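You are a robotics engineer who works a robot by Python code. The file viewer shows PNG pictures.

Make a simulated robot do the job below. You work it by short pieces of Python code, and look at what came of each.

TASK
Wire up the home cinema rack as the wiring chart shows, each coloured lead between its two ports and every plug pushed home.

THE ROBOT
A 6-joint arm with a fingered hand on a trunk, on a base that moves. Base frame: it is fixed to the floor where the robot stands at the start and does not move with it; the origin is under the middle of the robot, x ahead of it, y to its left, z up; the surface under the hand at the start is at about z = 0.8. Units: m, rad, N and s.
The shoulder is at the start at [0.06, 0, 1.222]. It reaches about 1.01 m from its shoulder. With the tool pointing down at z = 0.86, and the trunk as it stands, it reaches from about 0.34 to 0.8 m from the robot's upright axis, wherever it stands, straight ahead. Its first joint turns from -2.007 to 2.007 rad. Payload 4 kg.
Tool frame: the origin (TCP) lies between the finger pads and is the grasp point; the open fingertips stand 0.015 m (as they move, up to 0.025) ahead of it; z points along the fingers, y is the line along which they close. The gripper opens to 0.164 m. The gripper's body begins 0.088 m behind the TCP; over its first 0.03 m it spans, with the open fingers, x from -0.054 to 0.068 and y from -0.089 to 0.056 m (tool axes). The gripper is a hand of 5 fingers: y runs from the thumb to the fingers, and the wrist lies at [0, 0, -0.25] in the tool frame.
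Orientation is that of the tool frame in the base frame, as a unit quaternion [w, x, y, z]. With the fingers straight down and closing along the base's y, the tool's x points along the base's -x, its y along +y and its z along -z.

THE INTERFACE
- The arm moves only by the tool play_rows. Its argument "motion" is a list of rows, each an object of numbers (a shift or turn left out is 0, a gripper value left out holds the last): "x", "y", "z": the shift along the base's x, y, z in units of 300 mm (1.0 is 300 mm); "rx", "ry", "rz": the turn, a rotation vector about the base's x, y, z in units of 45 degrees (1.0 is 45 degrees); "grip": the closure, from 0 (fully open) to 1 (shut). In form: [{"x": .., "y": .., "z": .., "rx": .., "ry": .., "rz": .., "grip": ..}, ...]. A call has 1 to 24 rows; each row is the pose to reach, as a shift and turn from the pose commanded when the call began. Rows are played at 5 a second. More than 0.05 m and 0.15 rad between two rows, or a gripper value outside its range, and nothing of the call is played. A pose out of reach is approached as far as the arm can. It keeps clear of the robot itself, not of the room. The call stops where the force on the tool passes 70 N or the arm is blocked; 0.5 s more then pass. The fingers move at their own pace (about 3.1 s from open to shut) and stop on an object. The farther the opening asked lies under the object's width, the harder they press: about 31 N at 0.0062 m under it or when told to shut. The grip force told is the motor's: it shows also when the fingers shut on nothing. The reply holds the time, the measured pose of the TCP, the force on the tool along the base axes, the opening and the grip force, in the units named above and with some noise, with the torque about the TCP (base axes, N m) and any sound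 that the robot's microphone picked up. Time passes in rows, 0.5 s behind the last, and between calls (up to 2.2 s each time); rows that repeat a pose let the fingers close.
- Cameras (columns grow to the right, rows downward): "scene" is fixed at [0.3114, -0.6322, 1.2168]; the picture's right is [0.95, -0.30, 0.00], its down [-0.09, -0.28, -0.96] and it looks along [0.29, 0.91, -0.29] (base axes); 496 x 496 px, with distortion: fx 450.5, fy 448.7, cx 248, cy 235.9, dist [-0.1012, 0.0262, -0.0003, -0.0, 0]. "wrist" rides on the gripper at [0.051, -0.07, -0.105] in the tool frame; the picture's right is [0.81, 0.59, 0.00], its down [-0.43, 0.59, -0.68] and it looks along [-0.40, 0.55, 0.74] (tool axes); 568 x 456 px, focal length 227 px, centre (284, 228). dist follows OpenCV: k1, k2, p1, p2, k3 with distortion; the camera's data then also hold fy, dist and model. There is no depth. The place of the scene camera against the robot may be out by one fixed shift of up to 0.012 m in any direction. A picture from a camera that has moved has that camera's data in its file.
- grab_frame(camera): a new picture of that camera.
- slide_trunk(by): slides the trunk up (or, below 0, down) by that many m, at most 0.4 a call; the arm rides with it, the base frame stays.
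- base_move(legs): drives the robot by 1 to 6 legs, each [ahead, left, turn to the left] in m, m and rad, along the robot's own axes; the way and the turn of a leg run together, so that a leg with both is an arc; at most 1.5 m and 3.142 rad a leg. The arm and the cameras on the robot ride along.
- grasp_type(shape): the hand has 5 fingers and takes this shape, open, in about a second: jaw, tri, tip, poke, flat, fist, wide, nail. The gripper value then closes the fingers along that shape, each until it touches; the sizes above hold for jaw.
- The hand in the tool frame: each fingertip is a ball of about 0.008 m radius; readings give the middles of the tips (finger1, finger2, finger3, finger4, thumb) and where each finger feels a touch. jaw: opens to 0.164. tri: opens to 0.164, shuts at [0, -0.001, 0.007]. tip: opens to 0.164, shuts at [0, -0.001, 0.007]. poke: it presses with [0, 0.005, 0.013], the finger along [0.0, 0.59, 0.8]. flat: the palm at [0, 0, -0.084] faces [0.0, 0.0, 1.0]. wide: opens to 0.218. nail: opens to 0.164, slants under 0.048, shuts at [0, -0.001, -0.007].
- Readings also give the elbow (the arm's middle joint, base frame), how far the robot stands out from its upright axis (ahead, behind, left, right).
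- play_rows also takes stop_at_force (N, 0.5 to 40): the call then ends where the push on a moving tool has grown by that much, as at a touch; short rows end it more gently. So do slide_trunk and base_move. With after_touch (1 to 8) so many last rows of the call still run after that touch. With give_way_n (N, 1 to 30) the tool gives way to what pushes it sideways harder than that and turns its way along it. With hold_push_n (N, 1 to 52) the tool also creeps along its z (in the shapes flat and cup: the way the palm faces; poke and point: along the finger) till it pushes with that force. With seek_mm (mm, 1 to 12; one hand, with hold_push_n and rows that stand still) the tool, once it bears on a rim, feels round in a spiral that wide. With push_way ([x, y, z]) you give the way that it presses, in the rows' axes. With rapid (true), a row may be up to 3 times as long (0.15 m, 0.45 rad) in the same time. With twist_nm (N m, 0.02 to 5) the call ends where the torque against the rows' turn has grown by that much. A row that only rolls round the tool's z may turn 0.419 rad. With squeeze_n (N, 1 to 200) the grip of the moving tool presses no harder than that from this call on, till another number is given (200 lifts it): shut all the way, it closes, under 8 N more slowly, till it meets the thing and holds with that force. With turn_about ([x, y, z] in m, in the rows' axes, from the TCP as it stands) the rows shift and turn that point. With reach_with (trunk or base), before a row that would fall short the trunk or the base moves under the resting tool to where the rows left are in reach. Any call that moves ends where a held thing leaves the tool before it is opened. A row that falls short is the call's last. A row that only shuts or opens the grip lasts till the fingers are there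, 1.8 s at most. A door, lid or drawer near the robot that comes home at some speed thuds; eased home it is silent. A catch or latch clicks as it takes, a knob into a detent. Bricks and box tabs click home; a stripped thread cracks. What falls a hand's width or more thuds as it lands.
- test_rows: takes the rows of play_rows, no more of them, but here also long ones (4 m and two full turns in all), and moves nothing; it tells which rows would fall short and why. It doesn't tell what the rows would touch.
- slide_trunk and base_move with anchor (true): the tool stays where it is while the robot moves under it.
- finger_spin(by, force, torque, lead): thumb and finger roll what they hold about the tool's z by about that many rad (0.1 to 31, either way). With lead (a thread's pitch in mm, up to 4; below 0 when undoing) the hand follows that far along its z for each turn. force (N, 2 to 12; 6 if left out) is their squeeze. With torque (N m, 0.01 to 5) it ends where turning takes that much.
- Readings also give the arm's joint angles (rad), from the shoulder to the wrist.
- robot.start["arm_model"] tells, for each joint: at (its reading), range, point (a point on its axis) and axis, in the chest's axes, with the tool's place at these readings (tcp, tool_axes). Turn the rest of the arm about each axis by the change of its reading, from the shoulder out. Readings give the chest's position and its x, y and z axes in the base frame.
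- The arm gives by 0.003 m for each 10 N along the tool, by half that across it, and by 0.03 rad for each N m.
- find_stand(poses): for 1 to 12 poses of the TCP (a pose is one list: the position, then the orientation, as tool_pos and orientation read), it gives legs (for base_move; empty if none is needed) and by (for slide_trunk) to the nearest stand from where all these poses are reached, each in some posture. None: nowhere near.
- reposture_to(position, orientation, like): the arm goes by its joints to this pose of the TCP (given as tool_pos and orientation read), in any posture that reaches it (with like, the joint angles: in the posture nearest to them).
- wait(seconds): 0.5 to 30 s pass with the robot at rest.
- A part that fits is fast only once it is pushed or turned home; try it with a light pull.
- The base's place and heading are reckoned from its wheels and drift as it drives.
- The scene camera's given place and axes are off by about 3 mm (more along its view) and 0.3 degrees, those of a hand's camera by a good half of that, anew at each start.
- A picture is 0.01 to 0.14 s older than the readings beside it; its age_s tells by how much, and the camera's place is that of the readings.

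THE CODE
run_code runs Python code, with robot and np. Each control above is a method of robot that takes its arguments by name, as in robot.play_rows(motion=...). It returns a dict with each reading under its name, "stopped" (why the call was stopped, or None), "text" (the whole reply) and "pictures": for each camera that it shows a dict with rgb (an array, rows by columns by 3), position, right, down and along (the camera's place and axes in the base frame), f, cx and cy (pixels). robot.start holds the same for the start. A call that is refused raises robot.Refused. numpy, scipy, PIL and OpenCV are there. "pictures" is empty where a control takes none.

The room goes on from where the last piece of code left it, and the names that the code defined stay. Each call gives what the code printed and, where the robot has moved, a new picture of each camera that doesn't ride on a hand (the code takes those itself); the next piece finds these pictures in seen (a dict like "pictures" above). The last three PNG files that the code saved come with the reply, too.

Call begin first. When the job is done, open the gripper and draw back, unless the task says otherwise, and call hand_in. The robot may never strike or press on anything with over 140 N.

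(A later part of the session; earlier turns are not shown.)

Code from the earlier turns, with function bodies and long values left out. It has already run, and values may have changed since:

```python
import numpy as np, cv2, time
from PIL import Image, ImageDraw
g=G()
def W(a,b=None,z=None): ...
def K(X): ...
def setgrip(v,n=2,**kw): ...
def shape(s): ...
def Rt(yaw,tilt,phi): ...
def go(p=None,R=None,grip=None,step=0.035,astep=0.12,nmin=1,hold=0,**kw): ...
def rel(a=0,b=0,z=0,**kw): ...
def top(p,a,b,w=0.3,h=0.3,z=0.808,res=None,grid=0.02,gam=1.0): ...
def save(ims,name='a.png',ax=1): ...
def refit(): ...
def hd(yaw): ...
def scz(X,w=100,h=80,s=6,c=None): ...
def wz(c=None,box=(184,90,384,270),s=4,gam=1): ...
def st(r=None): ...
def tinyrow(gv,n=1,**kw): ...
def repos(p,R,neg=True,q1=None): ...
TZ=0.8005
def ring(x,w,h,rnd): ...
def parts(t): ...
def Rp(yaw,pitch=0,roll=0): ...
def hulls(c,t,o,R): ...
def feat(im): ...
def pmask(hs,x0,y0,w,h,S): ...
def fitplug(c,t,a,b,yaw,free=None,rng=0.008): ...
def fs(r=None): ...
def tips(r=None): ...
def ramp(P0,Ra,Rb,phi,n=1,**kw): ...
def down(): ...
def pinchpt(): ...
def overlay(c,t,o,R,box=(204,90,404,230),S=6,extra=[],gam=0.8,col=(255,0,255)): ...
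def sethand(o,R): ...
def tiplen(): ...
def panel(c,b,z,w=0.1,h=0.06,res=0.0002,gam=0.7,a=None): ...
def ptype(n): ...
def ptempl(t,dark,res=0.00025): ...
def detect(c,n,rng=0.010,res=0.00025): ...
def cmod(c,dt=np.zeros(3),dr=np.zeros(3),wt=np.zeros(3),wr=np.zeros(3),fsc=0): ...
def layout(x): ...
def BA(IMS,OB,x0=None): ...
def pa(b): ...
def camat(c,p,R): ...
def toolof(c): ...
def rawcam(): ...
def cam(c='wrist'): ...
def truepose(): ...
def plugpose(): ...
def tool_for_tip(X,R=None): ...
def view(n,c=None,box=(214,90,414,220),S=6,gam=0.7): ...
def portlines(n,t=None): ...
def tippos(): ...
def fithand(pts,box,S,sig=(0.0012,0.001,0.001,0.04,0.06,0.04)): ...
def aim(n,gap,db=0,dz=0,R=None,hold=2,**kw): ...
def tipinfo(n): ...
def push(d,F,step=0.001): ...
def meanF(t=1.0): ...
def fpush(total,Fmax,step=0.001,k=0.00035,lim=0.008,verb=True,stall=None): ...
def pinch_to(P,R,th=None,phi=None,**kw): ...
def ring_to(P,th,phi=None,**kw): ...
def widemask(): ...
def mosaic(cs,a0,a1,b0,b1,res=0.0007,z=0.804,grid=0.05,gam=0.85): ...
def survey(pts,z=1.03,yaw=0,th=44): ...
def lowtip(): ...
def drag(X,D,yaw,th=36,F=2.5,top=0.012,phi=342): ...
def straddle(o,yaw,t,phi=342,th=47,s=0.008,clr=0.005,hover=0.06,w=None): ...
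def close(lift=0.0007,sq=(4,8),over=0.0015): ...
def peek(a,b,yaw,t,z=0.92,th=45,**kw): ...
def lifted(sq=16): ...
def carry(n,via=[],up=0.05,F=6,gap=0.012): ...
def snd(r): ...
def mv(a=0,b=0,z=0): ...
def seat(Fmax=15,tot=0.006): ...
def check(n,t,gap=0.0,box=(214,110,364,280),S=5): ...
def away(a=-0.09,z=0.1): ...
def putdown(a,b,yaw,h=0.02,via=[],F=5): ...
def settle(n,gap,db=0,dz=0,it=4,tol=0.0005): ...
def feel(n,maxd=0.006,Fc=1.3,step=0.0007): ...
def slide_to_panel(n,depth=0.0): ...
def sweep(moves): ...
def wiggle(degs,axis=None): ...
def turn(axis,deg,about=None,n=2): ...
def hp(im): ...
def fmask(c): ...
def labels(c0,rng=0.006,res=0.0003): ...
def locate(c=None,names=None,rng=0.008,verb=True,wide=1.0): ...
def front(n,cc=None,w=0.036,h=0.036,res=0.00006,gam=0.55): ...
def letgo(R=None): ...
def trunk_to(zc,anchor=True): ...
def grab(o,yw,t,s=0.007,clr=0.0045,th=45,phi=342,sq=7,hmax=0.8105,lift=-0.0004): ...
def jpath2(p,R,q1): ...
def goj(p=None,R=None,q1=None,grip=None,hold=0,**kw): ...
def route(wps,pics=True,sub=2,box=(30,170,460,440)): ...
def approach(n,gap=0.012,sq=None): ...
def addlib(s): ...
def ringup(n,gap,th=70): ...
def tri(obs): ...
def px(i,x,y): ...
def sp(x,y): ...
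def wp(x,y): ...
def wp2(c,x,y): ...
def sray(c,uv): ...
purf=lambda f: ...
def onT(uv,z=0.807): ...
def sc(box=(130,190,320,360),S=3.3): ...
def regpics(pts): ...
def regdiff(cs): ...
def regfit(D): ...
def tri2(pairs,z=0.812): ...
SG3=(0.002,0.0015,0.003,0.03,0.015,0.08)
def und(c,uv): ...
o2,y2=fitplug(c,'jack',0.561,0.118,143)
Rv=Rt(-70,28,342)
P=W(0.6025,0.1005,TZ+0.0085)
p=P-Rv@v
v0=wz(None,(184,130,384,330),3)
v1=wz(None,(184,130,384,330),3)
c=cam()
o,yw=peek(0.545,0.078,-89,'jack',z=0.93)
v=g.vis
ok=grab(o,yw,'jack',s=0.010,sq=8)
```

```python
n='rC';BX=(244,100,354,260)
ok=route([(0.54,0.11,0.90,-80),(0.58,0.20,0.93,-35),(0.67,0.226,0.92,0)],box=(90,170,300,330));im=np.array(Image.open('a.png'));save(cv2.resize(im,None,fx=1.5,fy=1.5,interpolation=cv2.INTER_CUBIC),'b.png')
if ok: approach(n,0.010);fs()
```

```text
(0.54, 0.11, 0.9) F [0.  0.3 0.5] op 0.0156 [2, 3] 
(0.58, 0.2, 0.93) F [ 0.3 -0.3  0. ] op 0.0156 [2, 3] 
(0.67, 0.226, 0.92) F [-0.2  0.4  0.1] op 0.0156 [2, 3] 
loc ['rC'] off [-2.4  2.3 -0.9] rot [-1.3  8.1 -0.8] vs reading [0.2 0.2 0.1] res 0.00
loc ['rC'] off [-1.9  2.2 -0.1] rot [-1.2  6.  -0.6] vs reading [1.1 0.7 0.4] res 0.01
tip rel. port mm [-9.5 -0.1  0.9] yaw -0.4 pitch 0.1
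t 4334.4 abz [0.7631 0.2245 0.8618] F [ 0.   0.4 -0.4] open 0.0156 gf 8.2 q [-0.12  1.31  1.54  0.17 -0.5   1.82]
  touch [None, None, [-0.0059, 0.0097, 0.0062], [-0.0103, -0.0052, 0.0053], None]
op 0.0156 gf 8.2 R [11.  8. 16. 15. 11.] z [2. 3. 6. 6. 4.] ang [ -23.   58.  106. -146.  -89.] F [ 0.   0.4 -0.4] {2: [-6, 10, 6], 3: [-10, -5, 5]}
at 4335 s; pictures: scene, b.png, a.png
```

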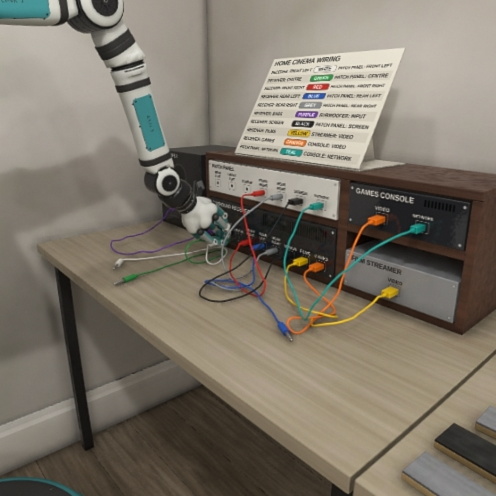

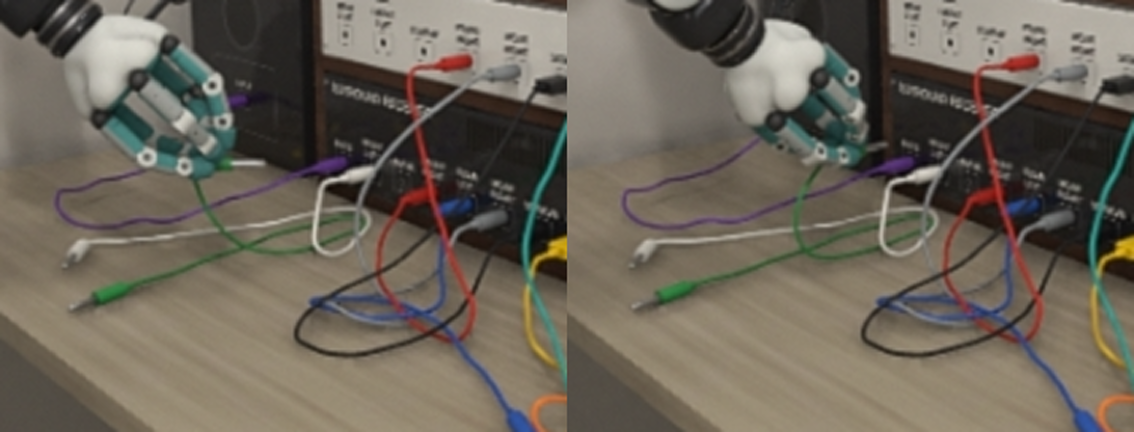

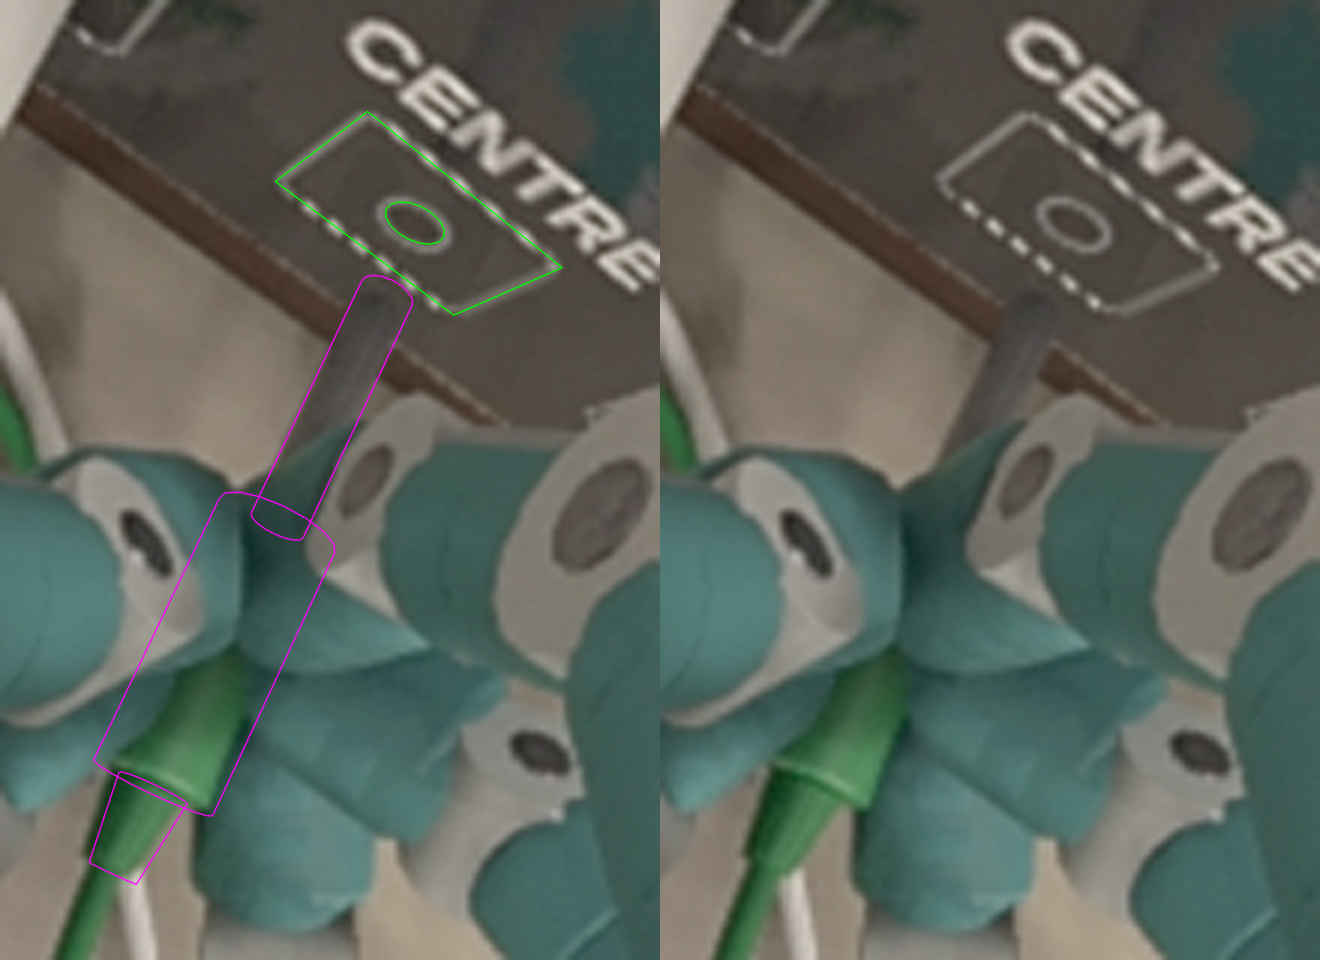

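```python
fithand([((.059,0,0),370,319),((-.010,0,0),108,865)],BX[:2],6,sig=SG3)
settle(n,0.005,it=3);d,F=feel(n,maxd=0.007,step=0.001);save([view(n,g.c,BX,6),front(n)],'b.png');fs()
if d>0.005 and -F[0]<1.3: gap=inpart(n,0.018,Fm=6.0)
```

```text
shift mm [ 0.6 -0.1 -2.2] roll,down,left deg [ 0.   0.2 -0.4] res [ 0.  -0.1 -0.   0.1]
tip rel. port mm [-4.6 -0.1 -0. ] yaw -0.4 pitch 0.1
2.4:0.2/-0.1/-0.4 3.4:0.1/0.2/0.1 4.4:0.2/-0.1/-0.1 5.4:0.1/0.1/-0.2 6.4:-0.1/-0.2/0.1 7.4:-0.0/-0.3/-0.3
loc ['rc'] off [-2.5  1.9 -0.9] rot [ 1.5  2.8 -3.8] vs reading [1.1 1.1 0.3] res 0.02
tip rel. port mm [6.  1.  1.2] yaw -0.5 pitch 0.2
op 0.0156 gf 7.8 R [11.  8. 16. 15. 11.] z [2. 3. 6. 6. 4.] ang [ -23.   58.  106. -146.  -89.] F [ 0.  -0.3 -0.3] {2: [-6, 10, 6], 3: [-10, -6, 6]}
1:0.2/-0.2/-0.1 3:0.4/-0.2/-0.1 4:2.3/-0.4/-0.6 6:3.3/-0.2/0.0 7:4.7/-0.6/-0.1 8:5.6/-0.5/-0.0 10:6.1/-0.8/-0.2 lat [-0.5 -0.1]
no ports seen
tip rel. port mm [15.8  0.6  1.1] yaw -0.5 pitch 0.2
op 0.0156 gf 8.1 R [11.  8. 16. 14. 11.] z [2. 3. 6. 5. 4.] ang [ -23.   58.  106. -148.  -89.] F [-6.1 -0.8 -0.2] {2: [-6, 10, 7], 3: [-10, -5, 5]}
gap 0.0157
op 0.0363 gf 0.1 R [27. 26. 27. 26. 27.] z [6. 7. 7. 7. 7.] ang [ -19.   54.  125. -162.  -90.] F [-0.2 -0.   0.4] {}
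loc ['rC'] off [-2.   1.1 -0.9] rot [ 2.5  1.5 -4.1] vs reading [1.8 1.7 0.6] res 0.02
at 4367 s; pictures: scene, b.png, a.png
```

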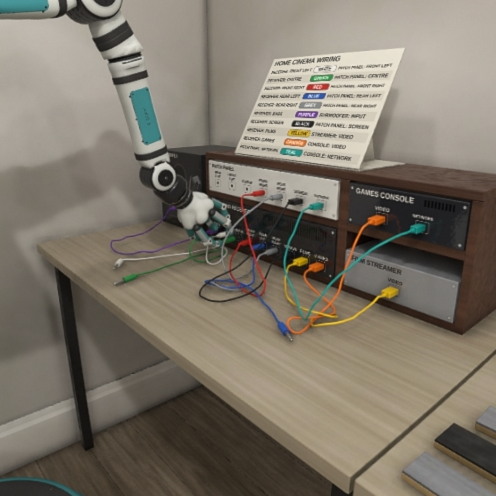

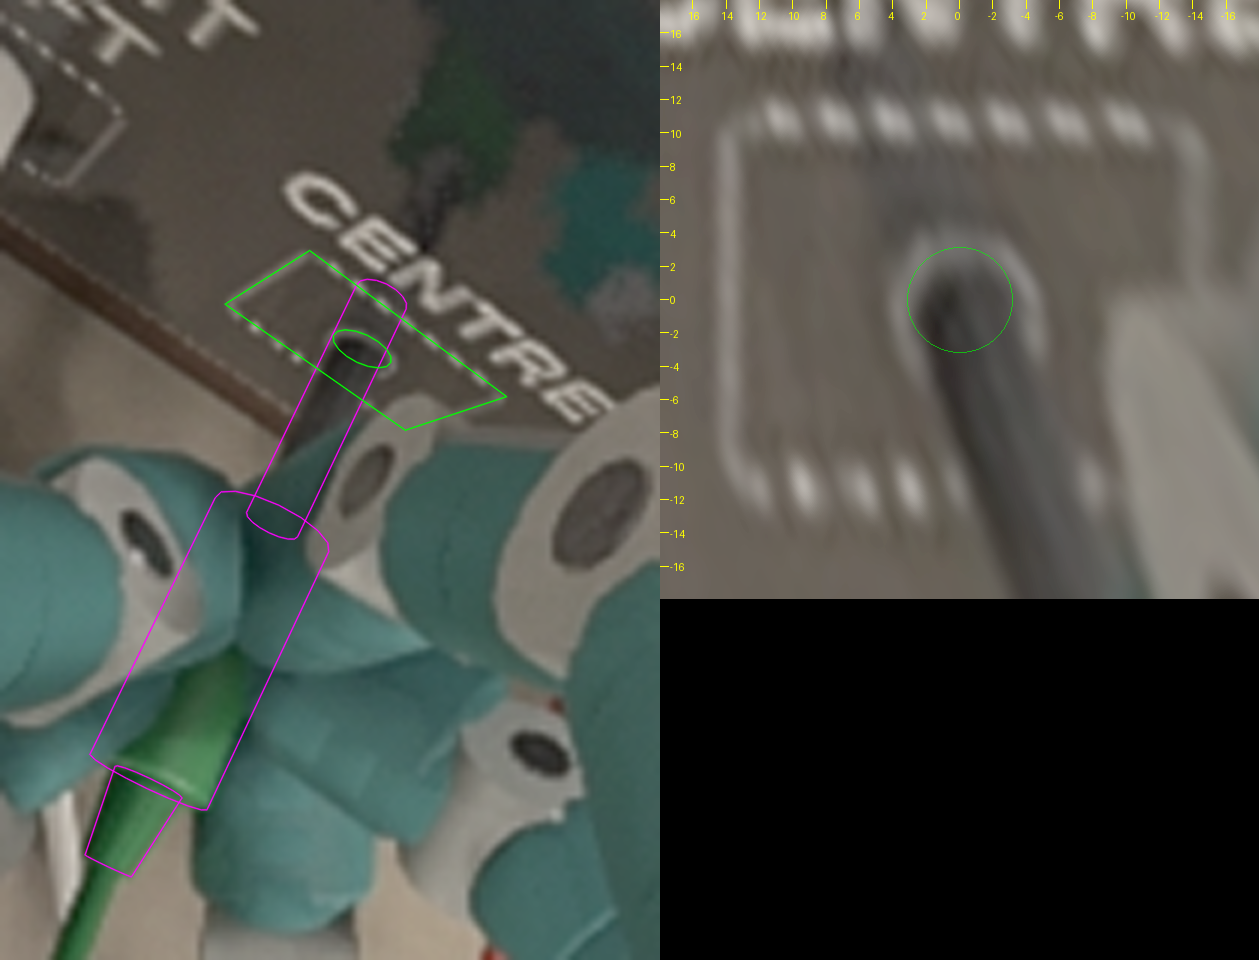

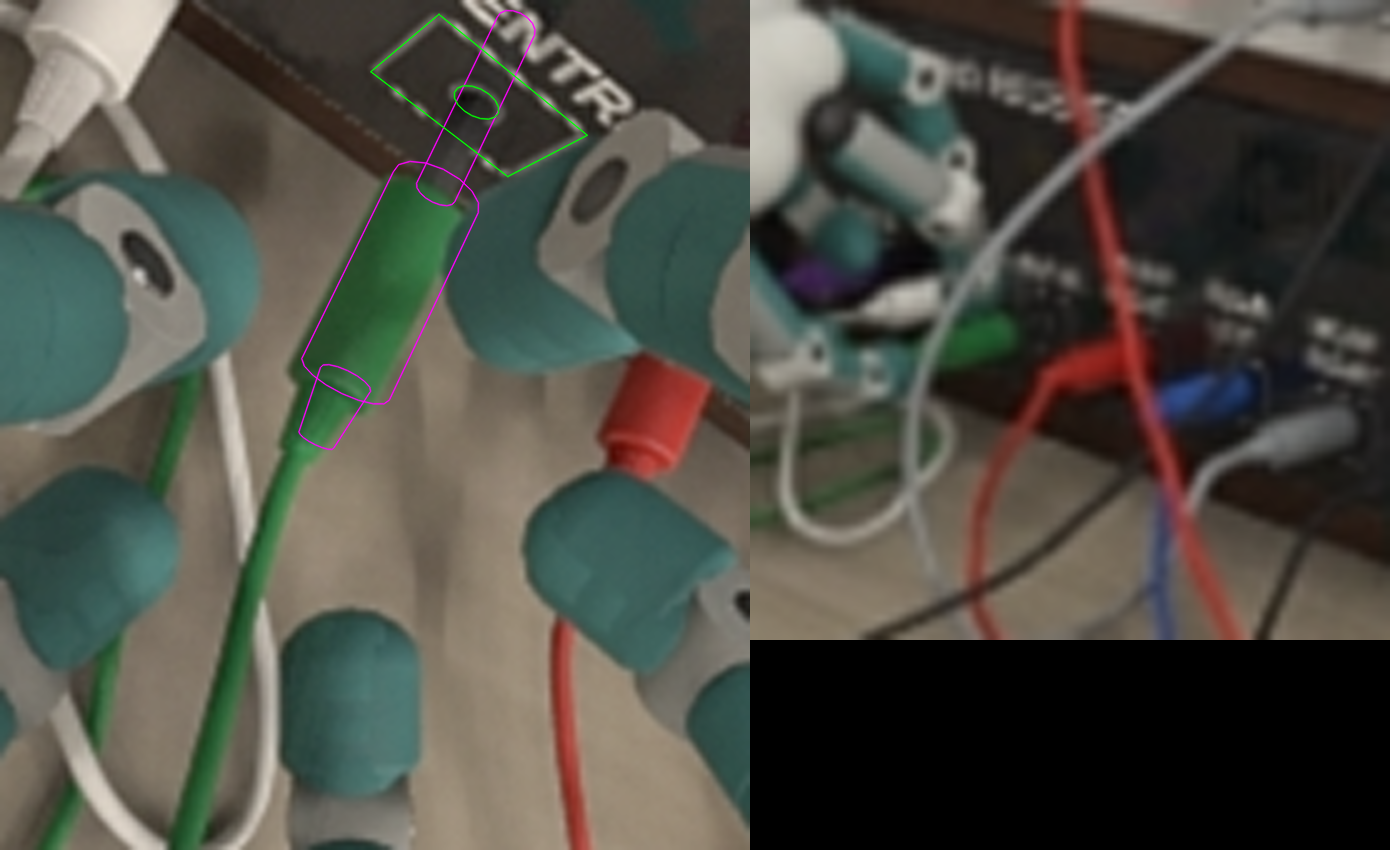

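```python
ringup(n,0.018);print(home(n,'jack',tot=0.034,step=0.0014,lim=0.0035,k=0.0002))
```

```text
op 0.0152 gf 0.0 R [16. 16. 16. 17. 16.] z [8. 7. 7. 7. 7.] ang [ -15.   53.  123. -162.  -89.] F [-0.1  0.   0.2] {}
op 0.0001 gf 3.0 R [ 8. 10.  9.  9.  7.] z [11. 11. 11. 11.  8.] ang [ -12.   56.  122. -167.  -86.] F [-1.8 -0.   0.1] {0: [4, -2, 13], 1: [1, 3, 13], 2: [-3, 2, 13], 3: [-4, 0, 14], 4: [3, -3, 10]}
1:5.9/0.0/1.0 3:8.2/0.4/0.9 4:5.8/-0.1/0.6 6:4.2/0.1/0.4 7:7.6/0.3/0.8 8:9.4/-0.3/2.6 9:9.6/-0.7/2.1 9:10.0/-0.1/1.1 11:10.9/0.2/1.1 12:11.9/0.0/0.5 13:9.0/0.0/0.5 15:9.9/0.3/1.2 16:9.2/0.3/0.4 18:9.1/0.1/0.3 19:9.5/0.2/0.6 20:11.2/-0.7/1.2snap lat [-0.1  2.7]
1:10.7/-0.3/0.9 2:11.4/-0.6/0.8 3:13.2/0.3/0.9 4:14.5/-0.6/0.9 5:16.9/1.2/1.5 6:18.2/0.8/1.9 lat [-0.   0.5]
op 0.0001 gf 3.4 R [8. 9. 9. 9. 7.] z [10. 11. 11. 11.  9.] ang [  -8.   53.  122. -167.  -92.] F [-18.2   0.8   1.9] {0: [2, -1, 12], 1: [1, 4, 12], 2: [-2, 4, 13], 3: [-4, 0, 14], 4: [2, -2, 11]}
loc ['rc'] off [-2.5  2.5 -0.1] rot [ 1.7  1.8 -2.2] vs reading [ 0.5 -0.2  0.7] res 0.01
True
at 4407 s; pictures: scene, a.png
```

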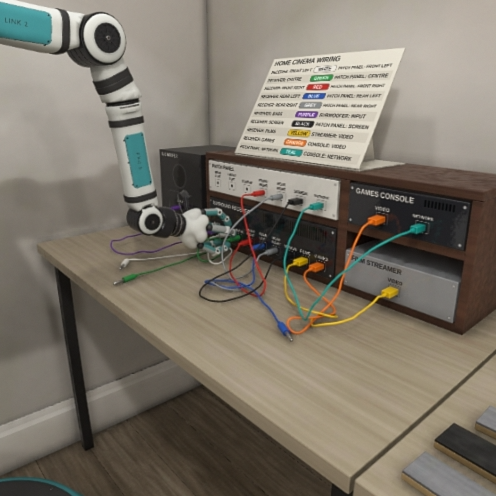

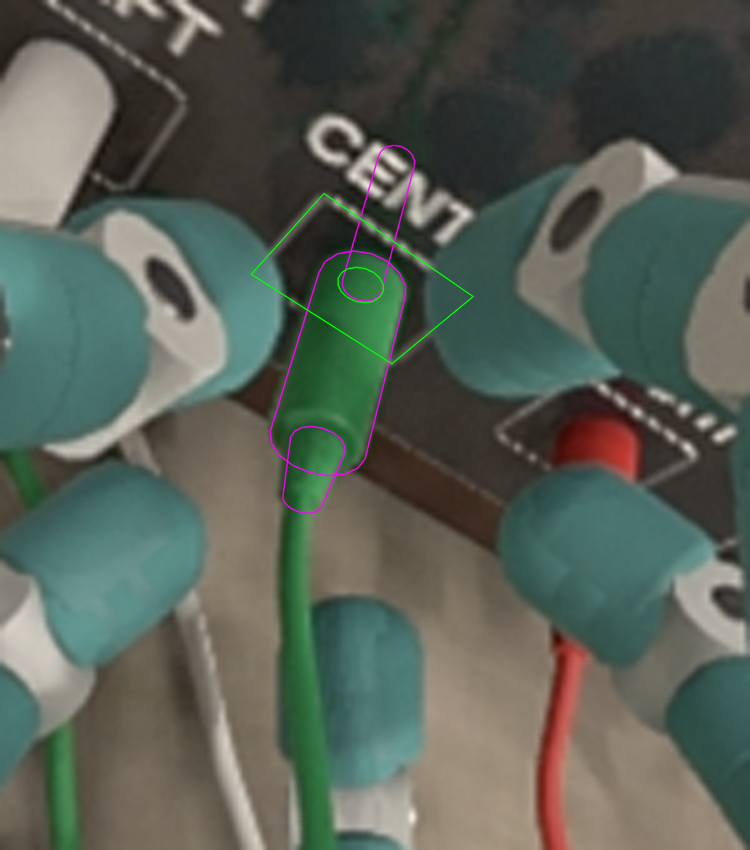

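```python
v0=wz(None,(124,130,444,456),2.2);rel(a=-0.025,b=-0.012,z=-0.004,step=0.005,stop_at_force=3,hold=2);v1=wz(None,(124,130,444,456),2.2);save([v0,v1],'a.png');fs()
```

```text
op 0.0406 gf 0.1 R [27. 28. 29. 28. 28.] z [6. 7. 6. 7. 7.] ang [ -16.   55.  127. -163.  -90.] F [-0.   0.1  0. ] {}
at 4408 s; pictures: scene, a.png
```

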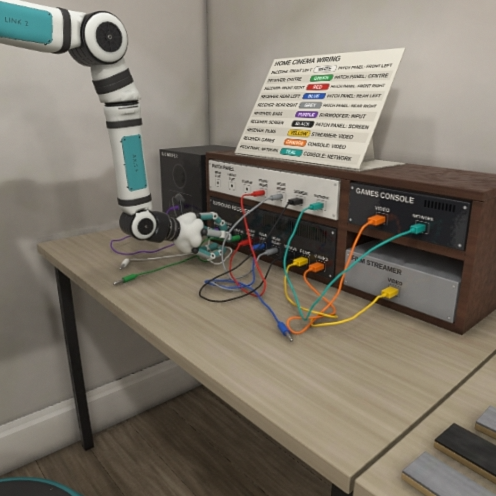

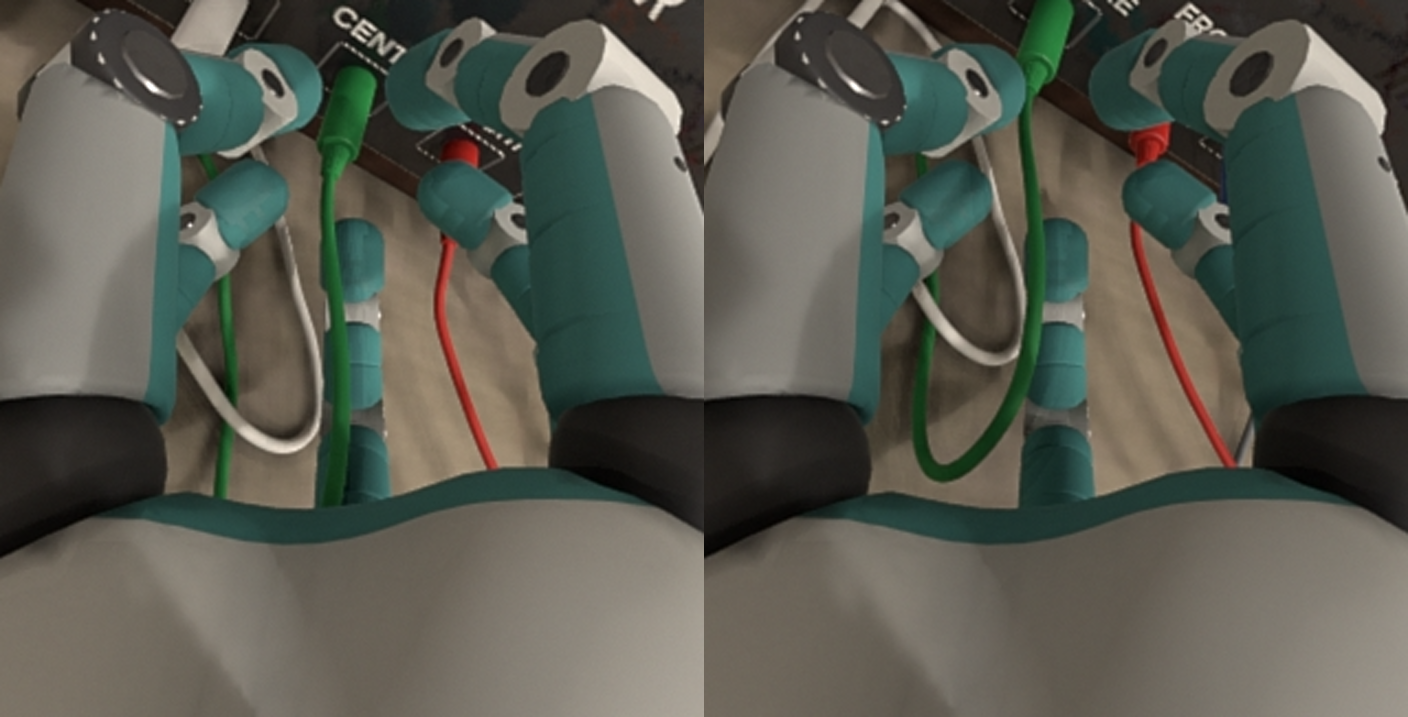

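```python
rel(a=-0.015,b=-0.004,z=0.025,step=0.006,stop_at_force=3);rel(a=-0.03,z=0.05,step=0.01,stop_at_force=3);go(W(0.6,0.24,1.05),Rt(0,45,342),stop_at_force=4)
cs=survey([(0.6,0.2),(0.56,0.24),(0.60,0.36),(0.52,0.38)],z=1.05);g.cs=cs
save(mosaic(cs,0.40,0.84,0.0,0.58,res=0.0004),'a.png')
```

```text
at 4426 s; pictures: scene, a.png
```

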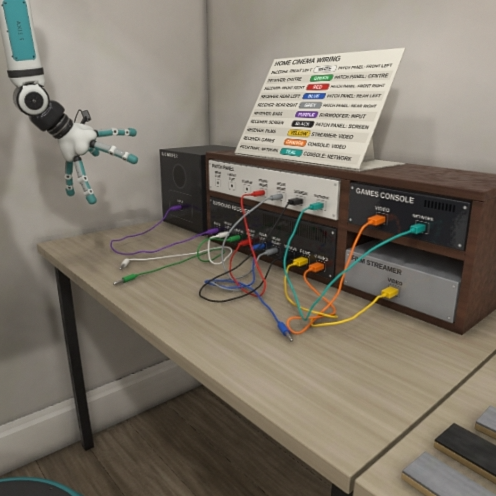

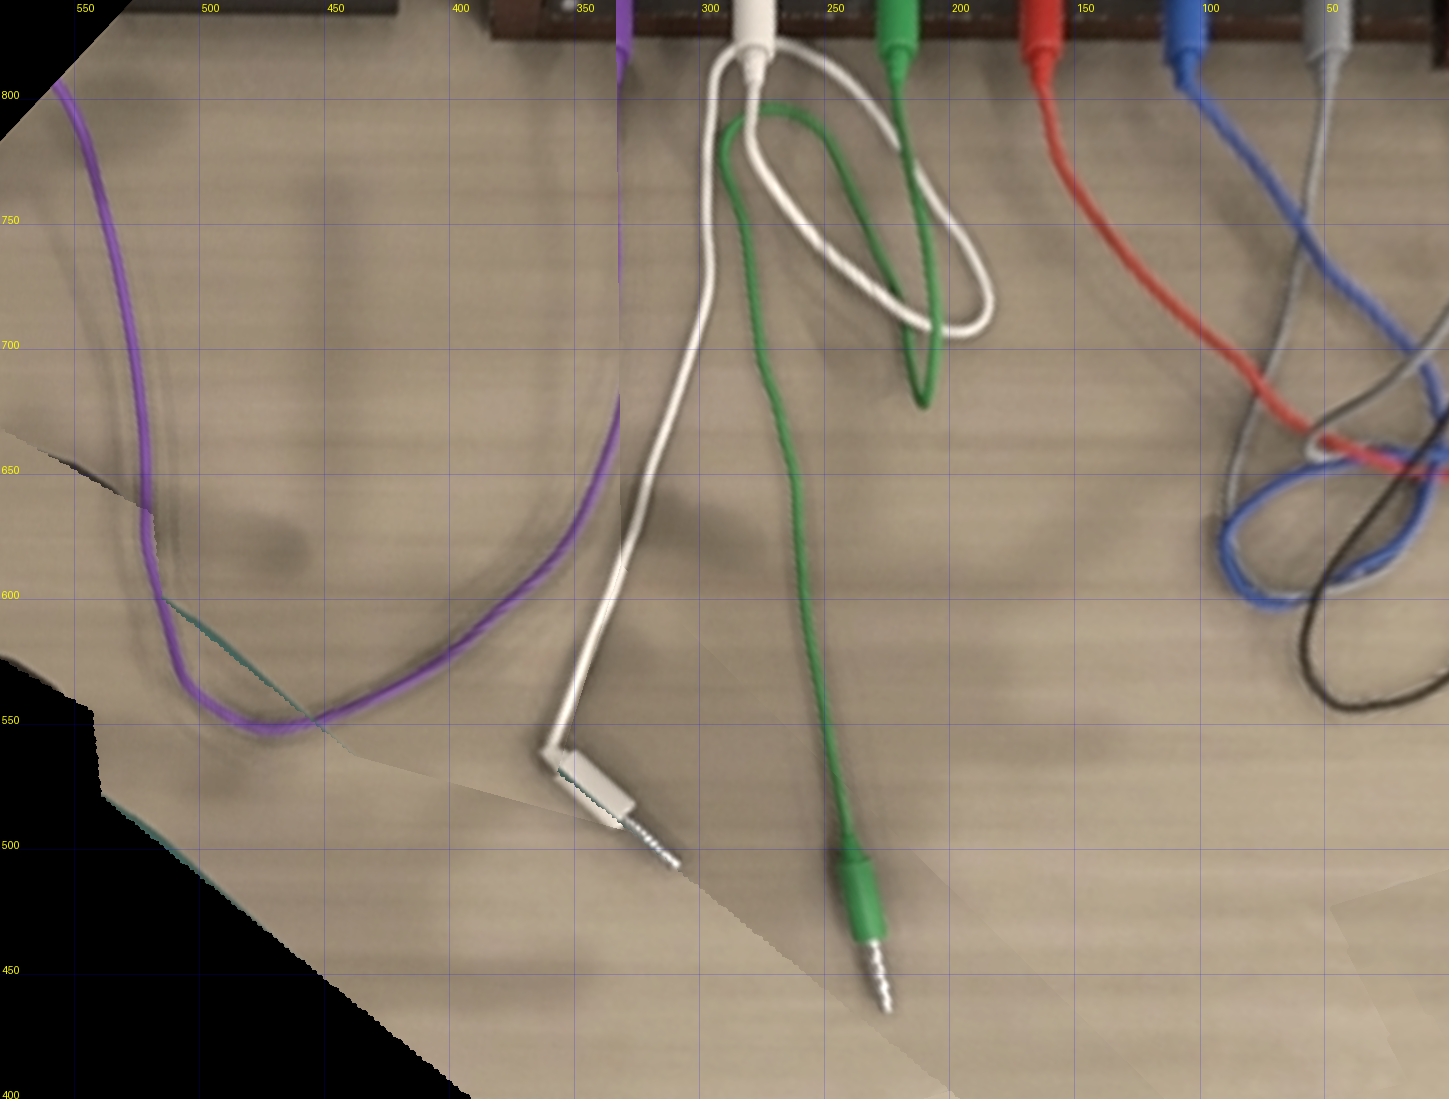

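```python
shape('jaw');setgrip(0.5,2,squeeze_n=200);go(W(0.54,0.3,1.08))
repos(W(0.52,0.25,1.06),Rt(-120,40,342),neg=False);goj(W(0.485,0.24,0.96),Rt(-165,45,342));st()
o,yw=peek(0.48,0.235,-168,'jack');v=g.vis;ok=grab(o,yw,'jack',s=0.010,sq=8);print(ok);save([v,g.v0,g.v1],'a.png');st()
```

```text
t 4437.8 abz [0.4857 0.2411 0.9595] F [ 0.9  0.4 -0.6] open 0.0816 gf 0.1 q [-0.2   1.17  1.43 -0.05  1.33 -1.29]
fit jack rear [0.4991 0.2402 0.8075] yaw -167.5 q 0.88 {}
STOP: stopped in row 13: the force on the tool changed by as much as was asked; the commanded pose now lies on the row's line, as far along as the tool got
pinch height 0.8087
op 0.0498 gf 0.1 R [34. 32. 33. 32. 33.] z [7. 7. 6. 6. 6.] ang [ -20.   54.  126. -162.  -90.] F [-1.5 -0.1  0.9] {}
op 0.0384 gf 2.6 R [24. 24. 23. 24. 25.] z [5. 5. 5. 5. 6.] ang [ -18.   54.  123. -161.  -91.] F [-1.3 -0.1  2.1] {2: [-29, 34, -3], 3: [-45, -11, -2]}
op 0.0384 gf 1.8 R [24. 24. 23. 24. 25.] z [5. 5. 5. 5. 6.] ang [ -18.   54.  123. -161.  -91.] F [-0.2 -0.4  2.5] {2: [-29, 35, -2], 3: [-46, -11, -2]}
op 0.0374 gf 4.4 R [21. 21. 22. 22. 23.] z [4. 3. 5. 6. 4.] ang [ -20.   56.  123. -160.  -90.] F [ 0.3 -0.3  1.2] {2: [-15, 12, 6], 3: [-20, -2, 5]}
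op 0.0209 gf 8.2 R [11. 10. 16. 15. 13.] z [2. 2. 4. 4. 5.] ang [ -20.   47.  109. -148.  -90.] F [-0.1 -0.1  0.1] {2: [-6, 10, 5], 3: [-11, -4, 4]}
True
t 4464.2 abz [0.4809 0.2369 0.8553] F [-0.1 -0.1  0.1] open 0.0209 gf 8.2 q [-0.18  1.43  1.22 -0.03  1.28 -1.28]
  touch [None, None, [-0.0061, 0.0101, 0.0054], [-0.0109, -0.0041, 0.0042], None]
at 4464 s; pictures: scene, a.png
```

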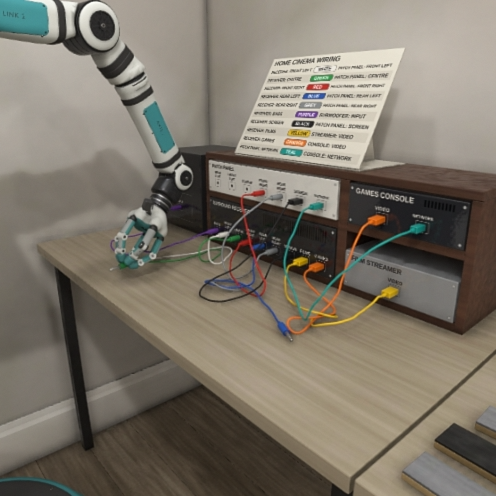

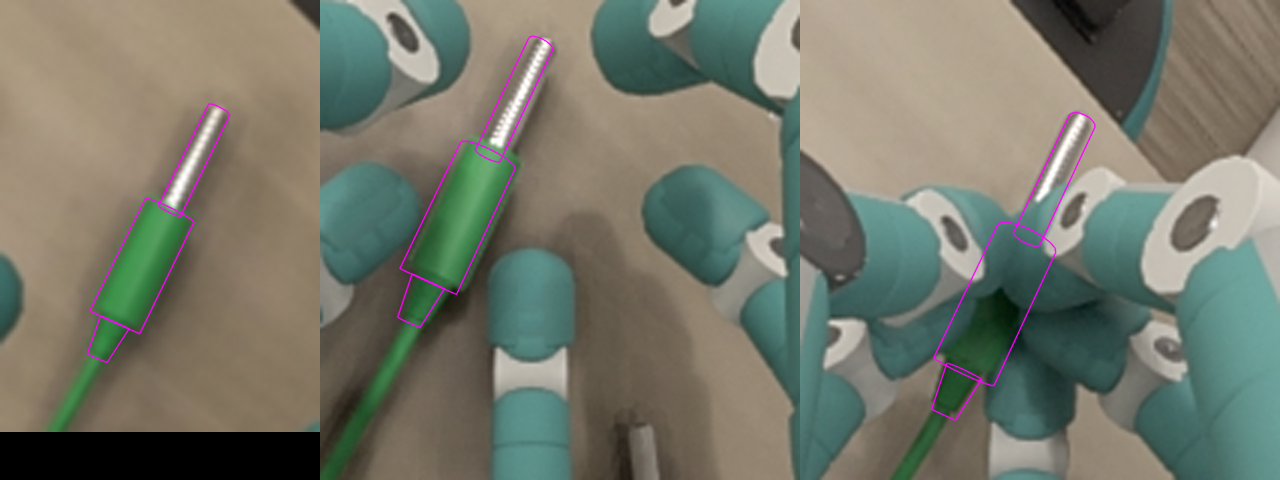

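```python
n='pC';BX=(244,100,354,260)
ok=route([(0.50,0.245,0.93,175),(0.54,0.25,0.96,125),(0.58,0.25,0.99,75),(0.61,0.24,1.02,40)],pics=False)
if ok:
    toneg(0.66,0.2,1.03);trunk_to(1.42);ok=route([(0.70,0.19,1.02,0)],box=(90,150,320,330));im=np.array(Image.open('a.png'));save(cv2.resize(im,None,fx=2,fy=2,interpolation=cv2.INTER_CUBIC),'b.png')
if ok: approach(n,0.010,sq=9);fs()
```

```text
(0.5, 0.245, 0.93) F [-0.2  0.2  0.1] op 0.0196 [2, 3] 
(0.54, 0.25, 0.96) F [ 0.5 -0.  -0.4] op 0.0194 [2, 3] 
(0.58, 0.25, 0.99) F [-0.2 -0.  -0.1] op 0.0191 [2, 3] 
(0.61, 0.24, 1.02) F [0.9 0.  0. ] op 0.0191 [2, 3] 
{'err': np.float64(0.0652), 'jump': np.float64(1.22), 'marg': np.float64(0.0), 'sing': np.float64(0.01), 'q': array([-0.08,  0.75,  0.  ,  2.16,  0.1 , -0.56,  1.85])} 17 [0.613 0.2   1.021] [0.66  0.238 1.03 ] tilt 11 45
{'err': np.float64(0.0), 'jump': np.float64(0.37), 'marg': np.float64(0.4), 'sing': np.float64(0.02), 'q': array([-0.08,  0.75,  0.  ,  2.16,  0.1 , -0.56,  1.85])} 17 [0.523 0.148 0.957] [0.66  0.244 1.03 ] tilt 11 45
t 4494.8 abz [0.6591 0.2035 1.0289] F [ 0.6  0.5 -0.2] open 0.0191 gf 8.2 q [-0.08  0.75  2.16  0.1  -0.56  1.86]
  touch [None, None, [-0.007, 0.0099, 0.0049], [-0.0098, -0.0051, 0.0046], None]
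(0.7, 0.19, 1.02) F [ 0.5 -0.9  0.6] op 0.0191 [2, 3] 
op 0.0186 gf 9.2 R [ 9.  8. 16. 14. 12.] z [2. 2. 5. 5. 4.] ang [ -29.   58.  108. -147.  -90.] F [ 0.1 -0.  -0.1] {2: [-5, 10, 6], 3: [-10, -5, 4]}
loc ['pFL', 'pC'] off [-1.1 -1.  -0.2] rot [1.9 3.3 1.5] vs reading [1.  0.2 0.5] res 0.02
loc ['pFL', 'pC'] off [-1.5 -0.8 -0.7] rot [2.4 5.4 2.6] vs reading [ 0.2  1.1 -0.3] res 0.03
tip rel. port mm [-10.5   0.3  -0.6] yaw -0.4 pitch -0.1
t 4506.3 abz [0.7639 0.1885 1.0027] F [-0.2 -0.1 -0.1] open 0.0185 gf 9.3 q [-0.04  1.08  1.72  0.06 -0.44  1.86]
  touch [None, None, [-0.0046, 0.0098, 0.0044], [-0.0103, -0.0044, 0.0055], None]
op 0.0185 gf 9.3 R [ 9.  8. 16. 14. 12.] z [2. 2. 5. 5. 4.] ang [ -29.   58.  108. -147.  -90.] F [-0.2 -0.1 -0.1] {2: [-5, 10, 4], 3: [-10, -4, 6]}
at 4507 s; pictures: scene, b.png, a.png
```

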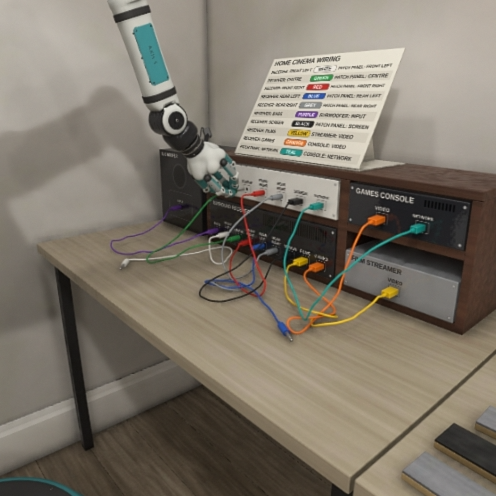

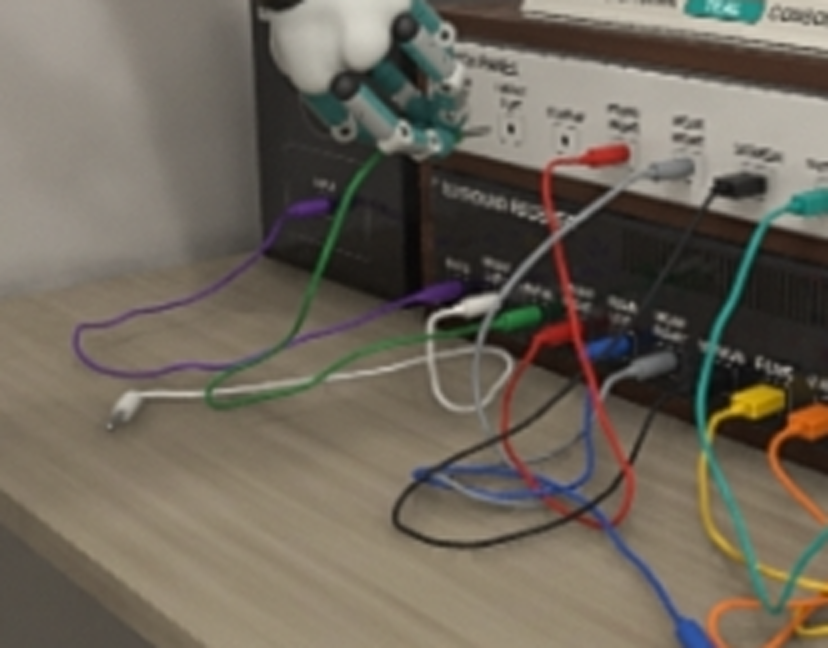

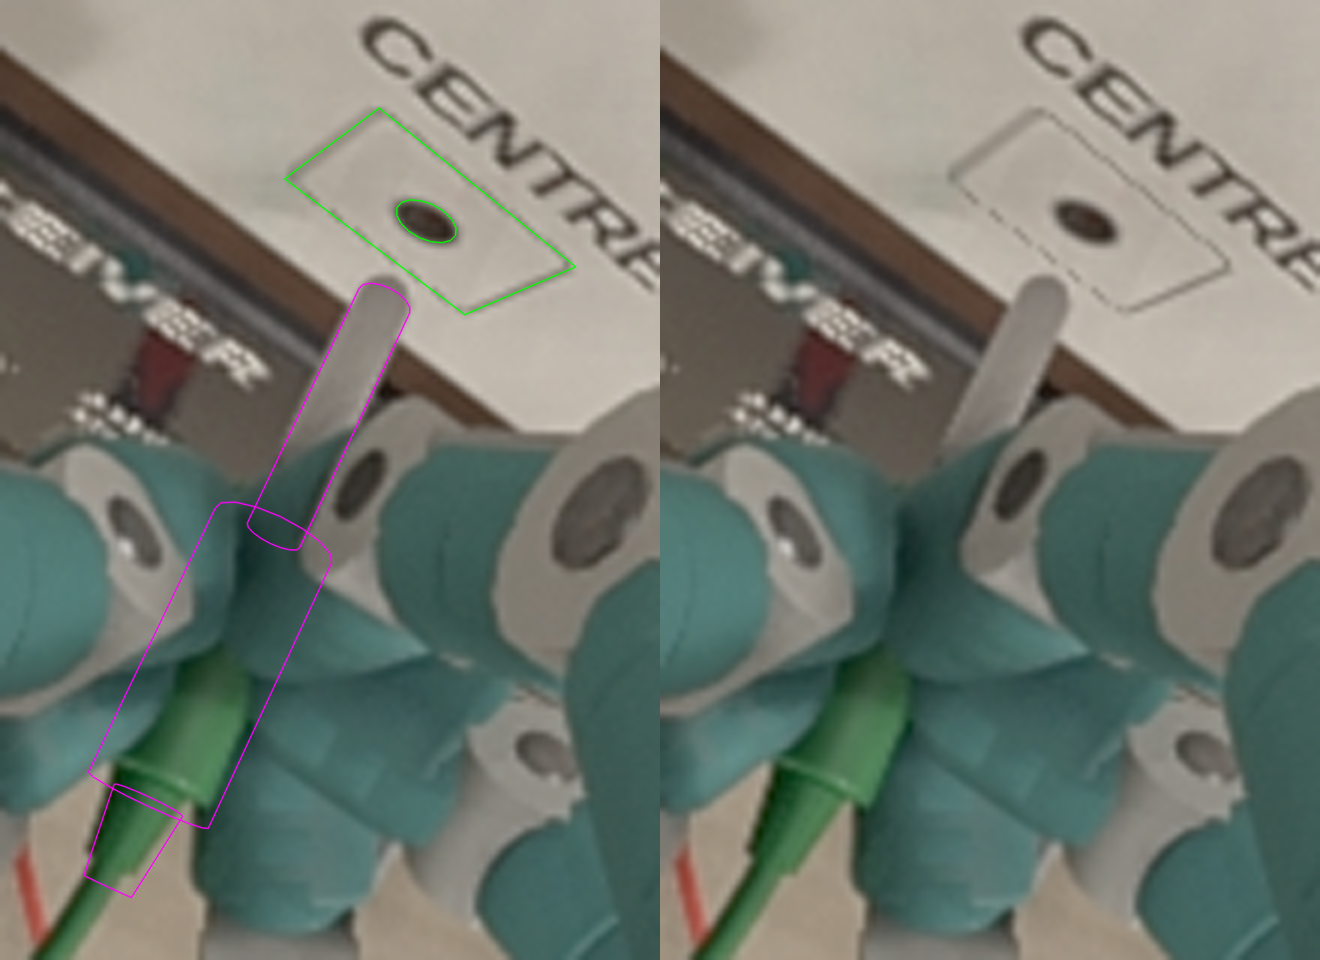

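```python
fithand([((.059,0,0),382,301),((-.010,0,0),110,865)],BX[:2],6,sig=(0.002,0.0015,0.0015,0.03,0.015,0.08))
settle(n,0.005,it=3);d,F=feel(n,maxd=0.007,step=0.001);save([view(n,g.c,BX,6),front(n)],'b.png');fs()
if d>0.005 and -F[0]<1.3: gap=inpart(n,0.018,Fm=6.5)
```

```text
shift mm [2.1 0.9 0.9] roll,down,left deg [-0.  -0.4 -0.3] res [-0.1  0.1  0.1 -0. ]
tip rel. port mm [-4.9  0.5  0.2] yaw -0.3 pitch 0.1
2.1:-0.2/-0.3/0.1 3.1:0.2/-0.1/-0.2 4.1:0.0/-0.4/-0.2 5.1:-0.0/-0.5/-0.7 6.1:0.1/-0.2/-0.3 7.1:0.2/0.0/-0.4
loc ['pFL', 'pC'] off [-1.  -0.1 -0.1] rot [2.3 4.  4.5] vs reading [ 1.   1.3 -0.4] res 0.04
tip rel. port mm [7.6 0.7 0.6] yaw -0.3 pitch 0.1
op 0.0185 gf 8.8 R [ 9.  8. 16. 14. 12.] z [2. 2. 5. 5. 4.] ang [ -29.   58.  108. -147.  -90.] F [-0.2  0.  -0.4] {2: [-5, 10, 5], 3: [-10, -5, 5]}
1:0.4/0.2/-0.3 3:1.1/-0.2/-0.0 4:3.2/0.1/-0.2 6:4.3/0.1/-0.3 7:2.9/-0.1/-0.3 8:2.9/0.0/-0.2 10:3.1/0.2/0.2 11:4.3/-0.5/0.2 13:5.7/-0.1/0.5 14:7.0/-0.2/0.8 lat [-0.2  0.1]
loc ['pFL'] off [-3.3  0.  -0.9] rot [1.9 5.3 6. ] vs reading [-0.4  1.4 -0. ] res 0.01
tip rel. port mm [19.3  0.8 -0.1] yaw -0.3 pitch 0.0
op 0.0185 gf 8.7 R [ 9.  8. 16. 14. 12.] z [2. 2. 5. 5. 4.] ang [ -29.   58.  108. -147.  -90.] F [-7.  -0.2  0.8] {2: [-6, 10, 5], 3: [-10, -5, 5]}
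gap 0.0122
op 0.0369 gf 0.0 R [25. 26. 27. 26. 27.] z [7. 6. 7. 7. 7.] ang [ -18.   54.  125. -162.  -91.] F [-0.3 -0.3  0. ] {}
loc ['pFL', 'pfl', 'pc'] off [ 0.4  0.5 -0.6] rot [2.  4.  6.6] vs reading [0.4 0.2 0. ] res 0.09
at 4542 s; pictures: scene, b.png, a.png
```

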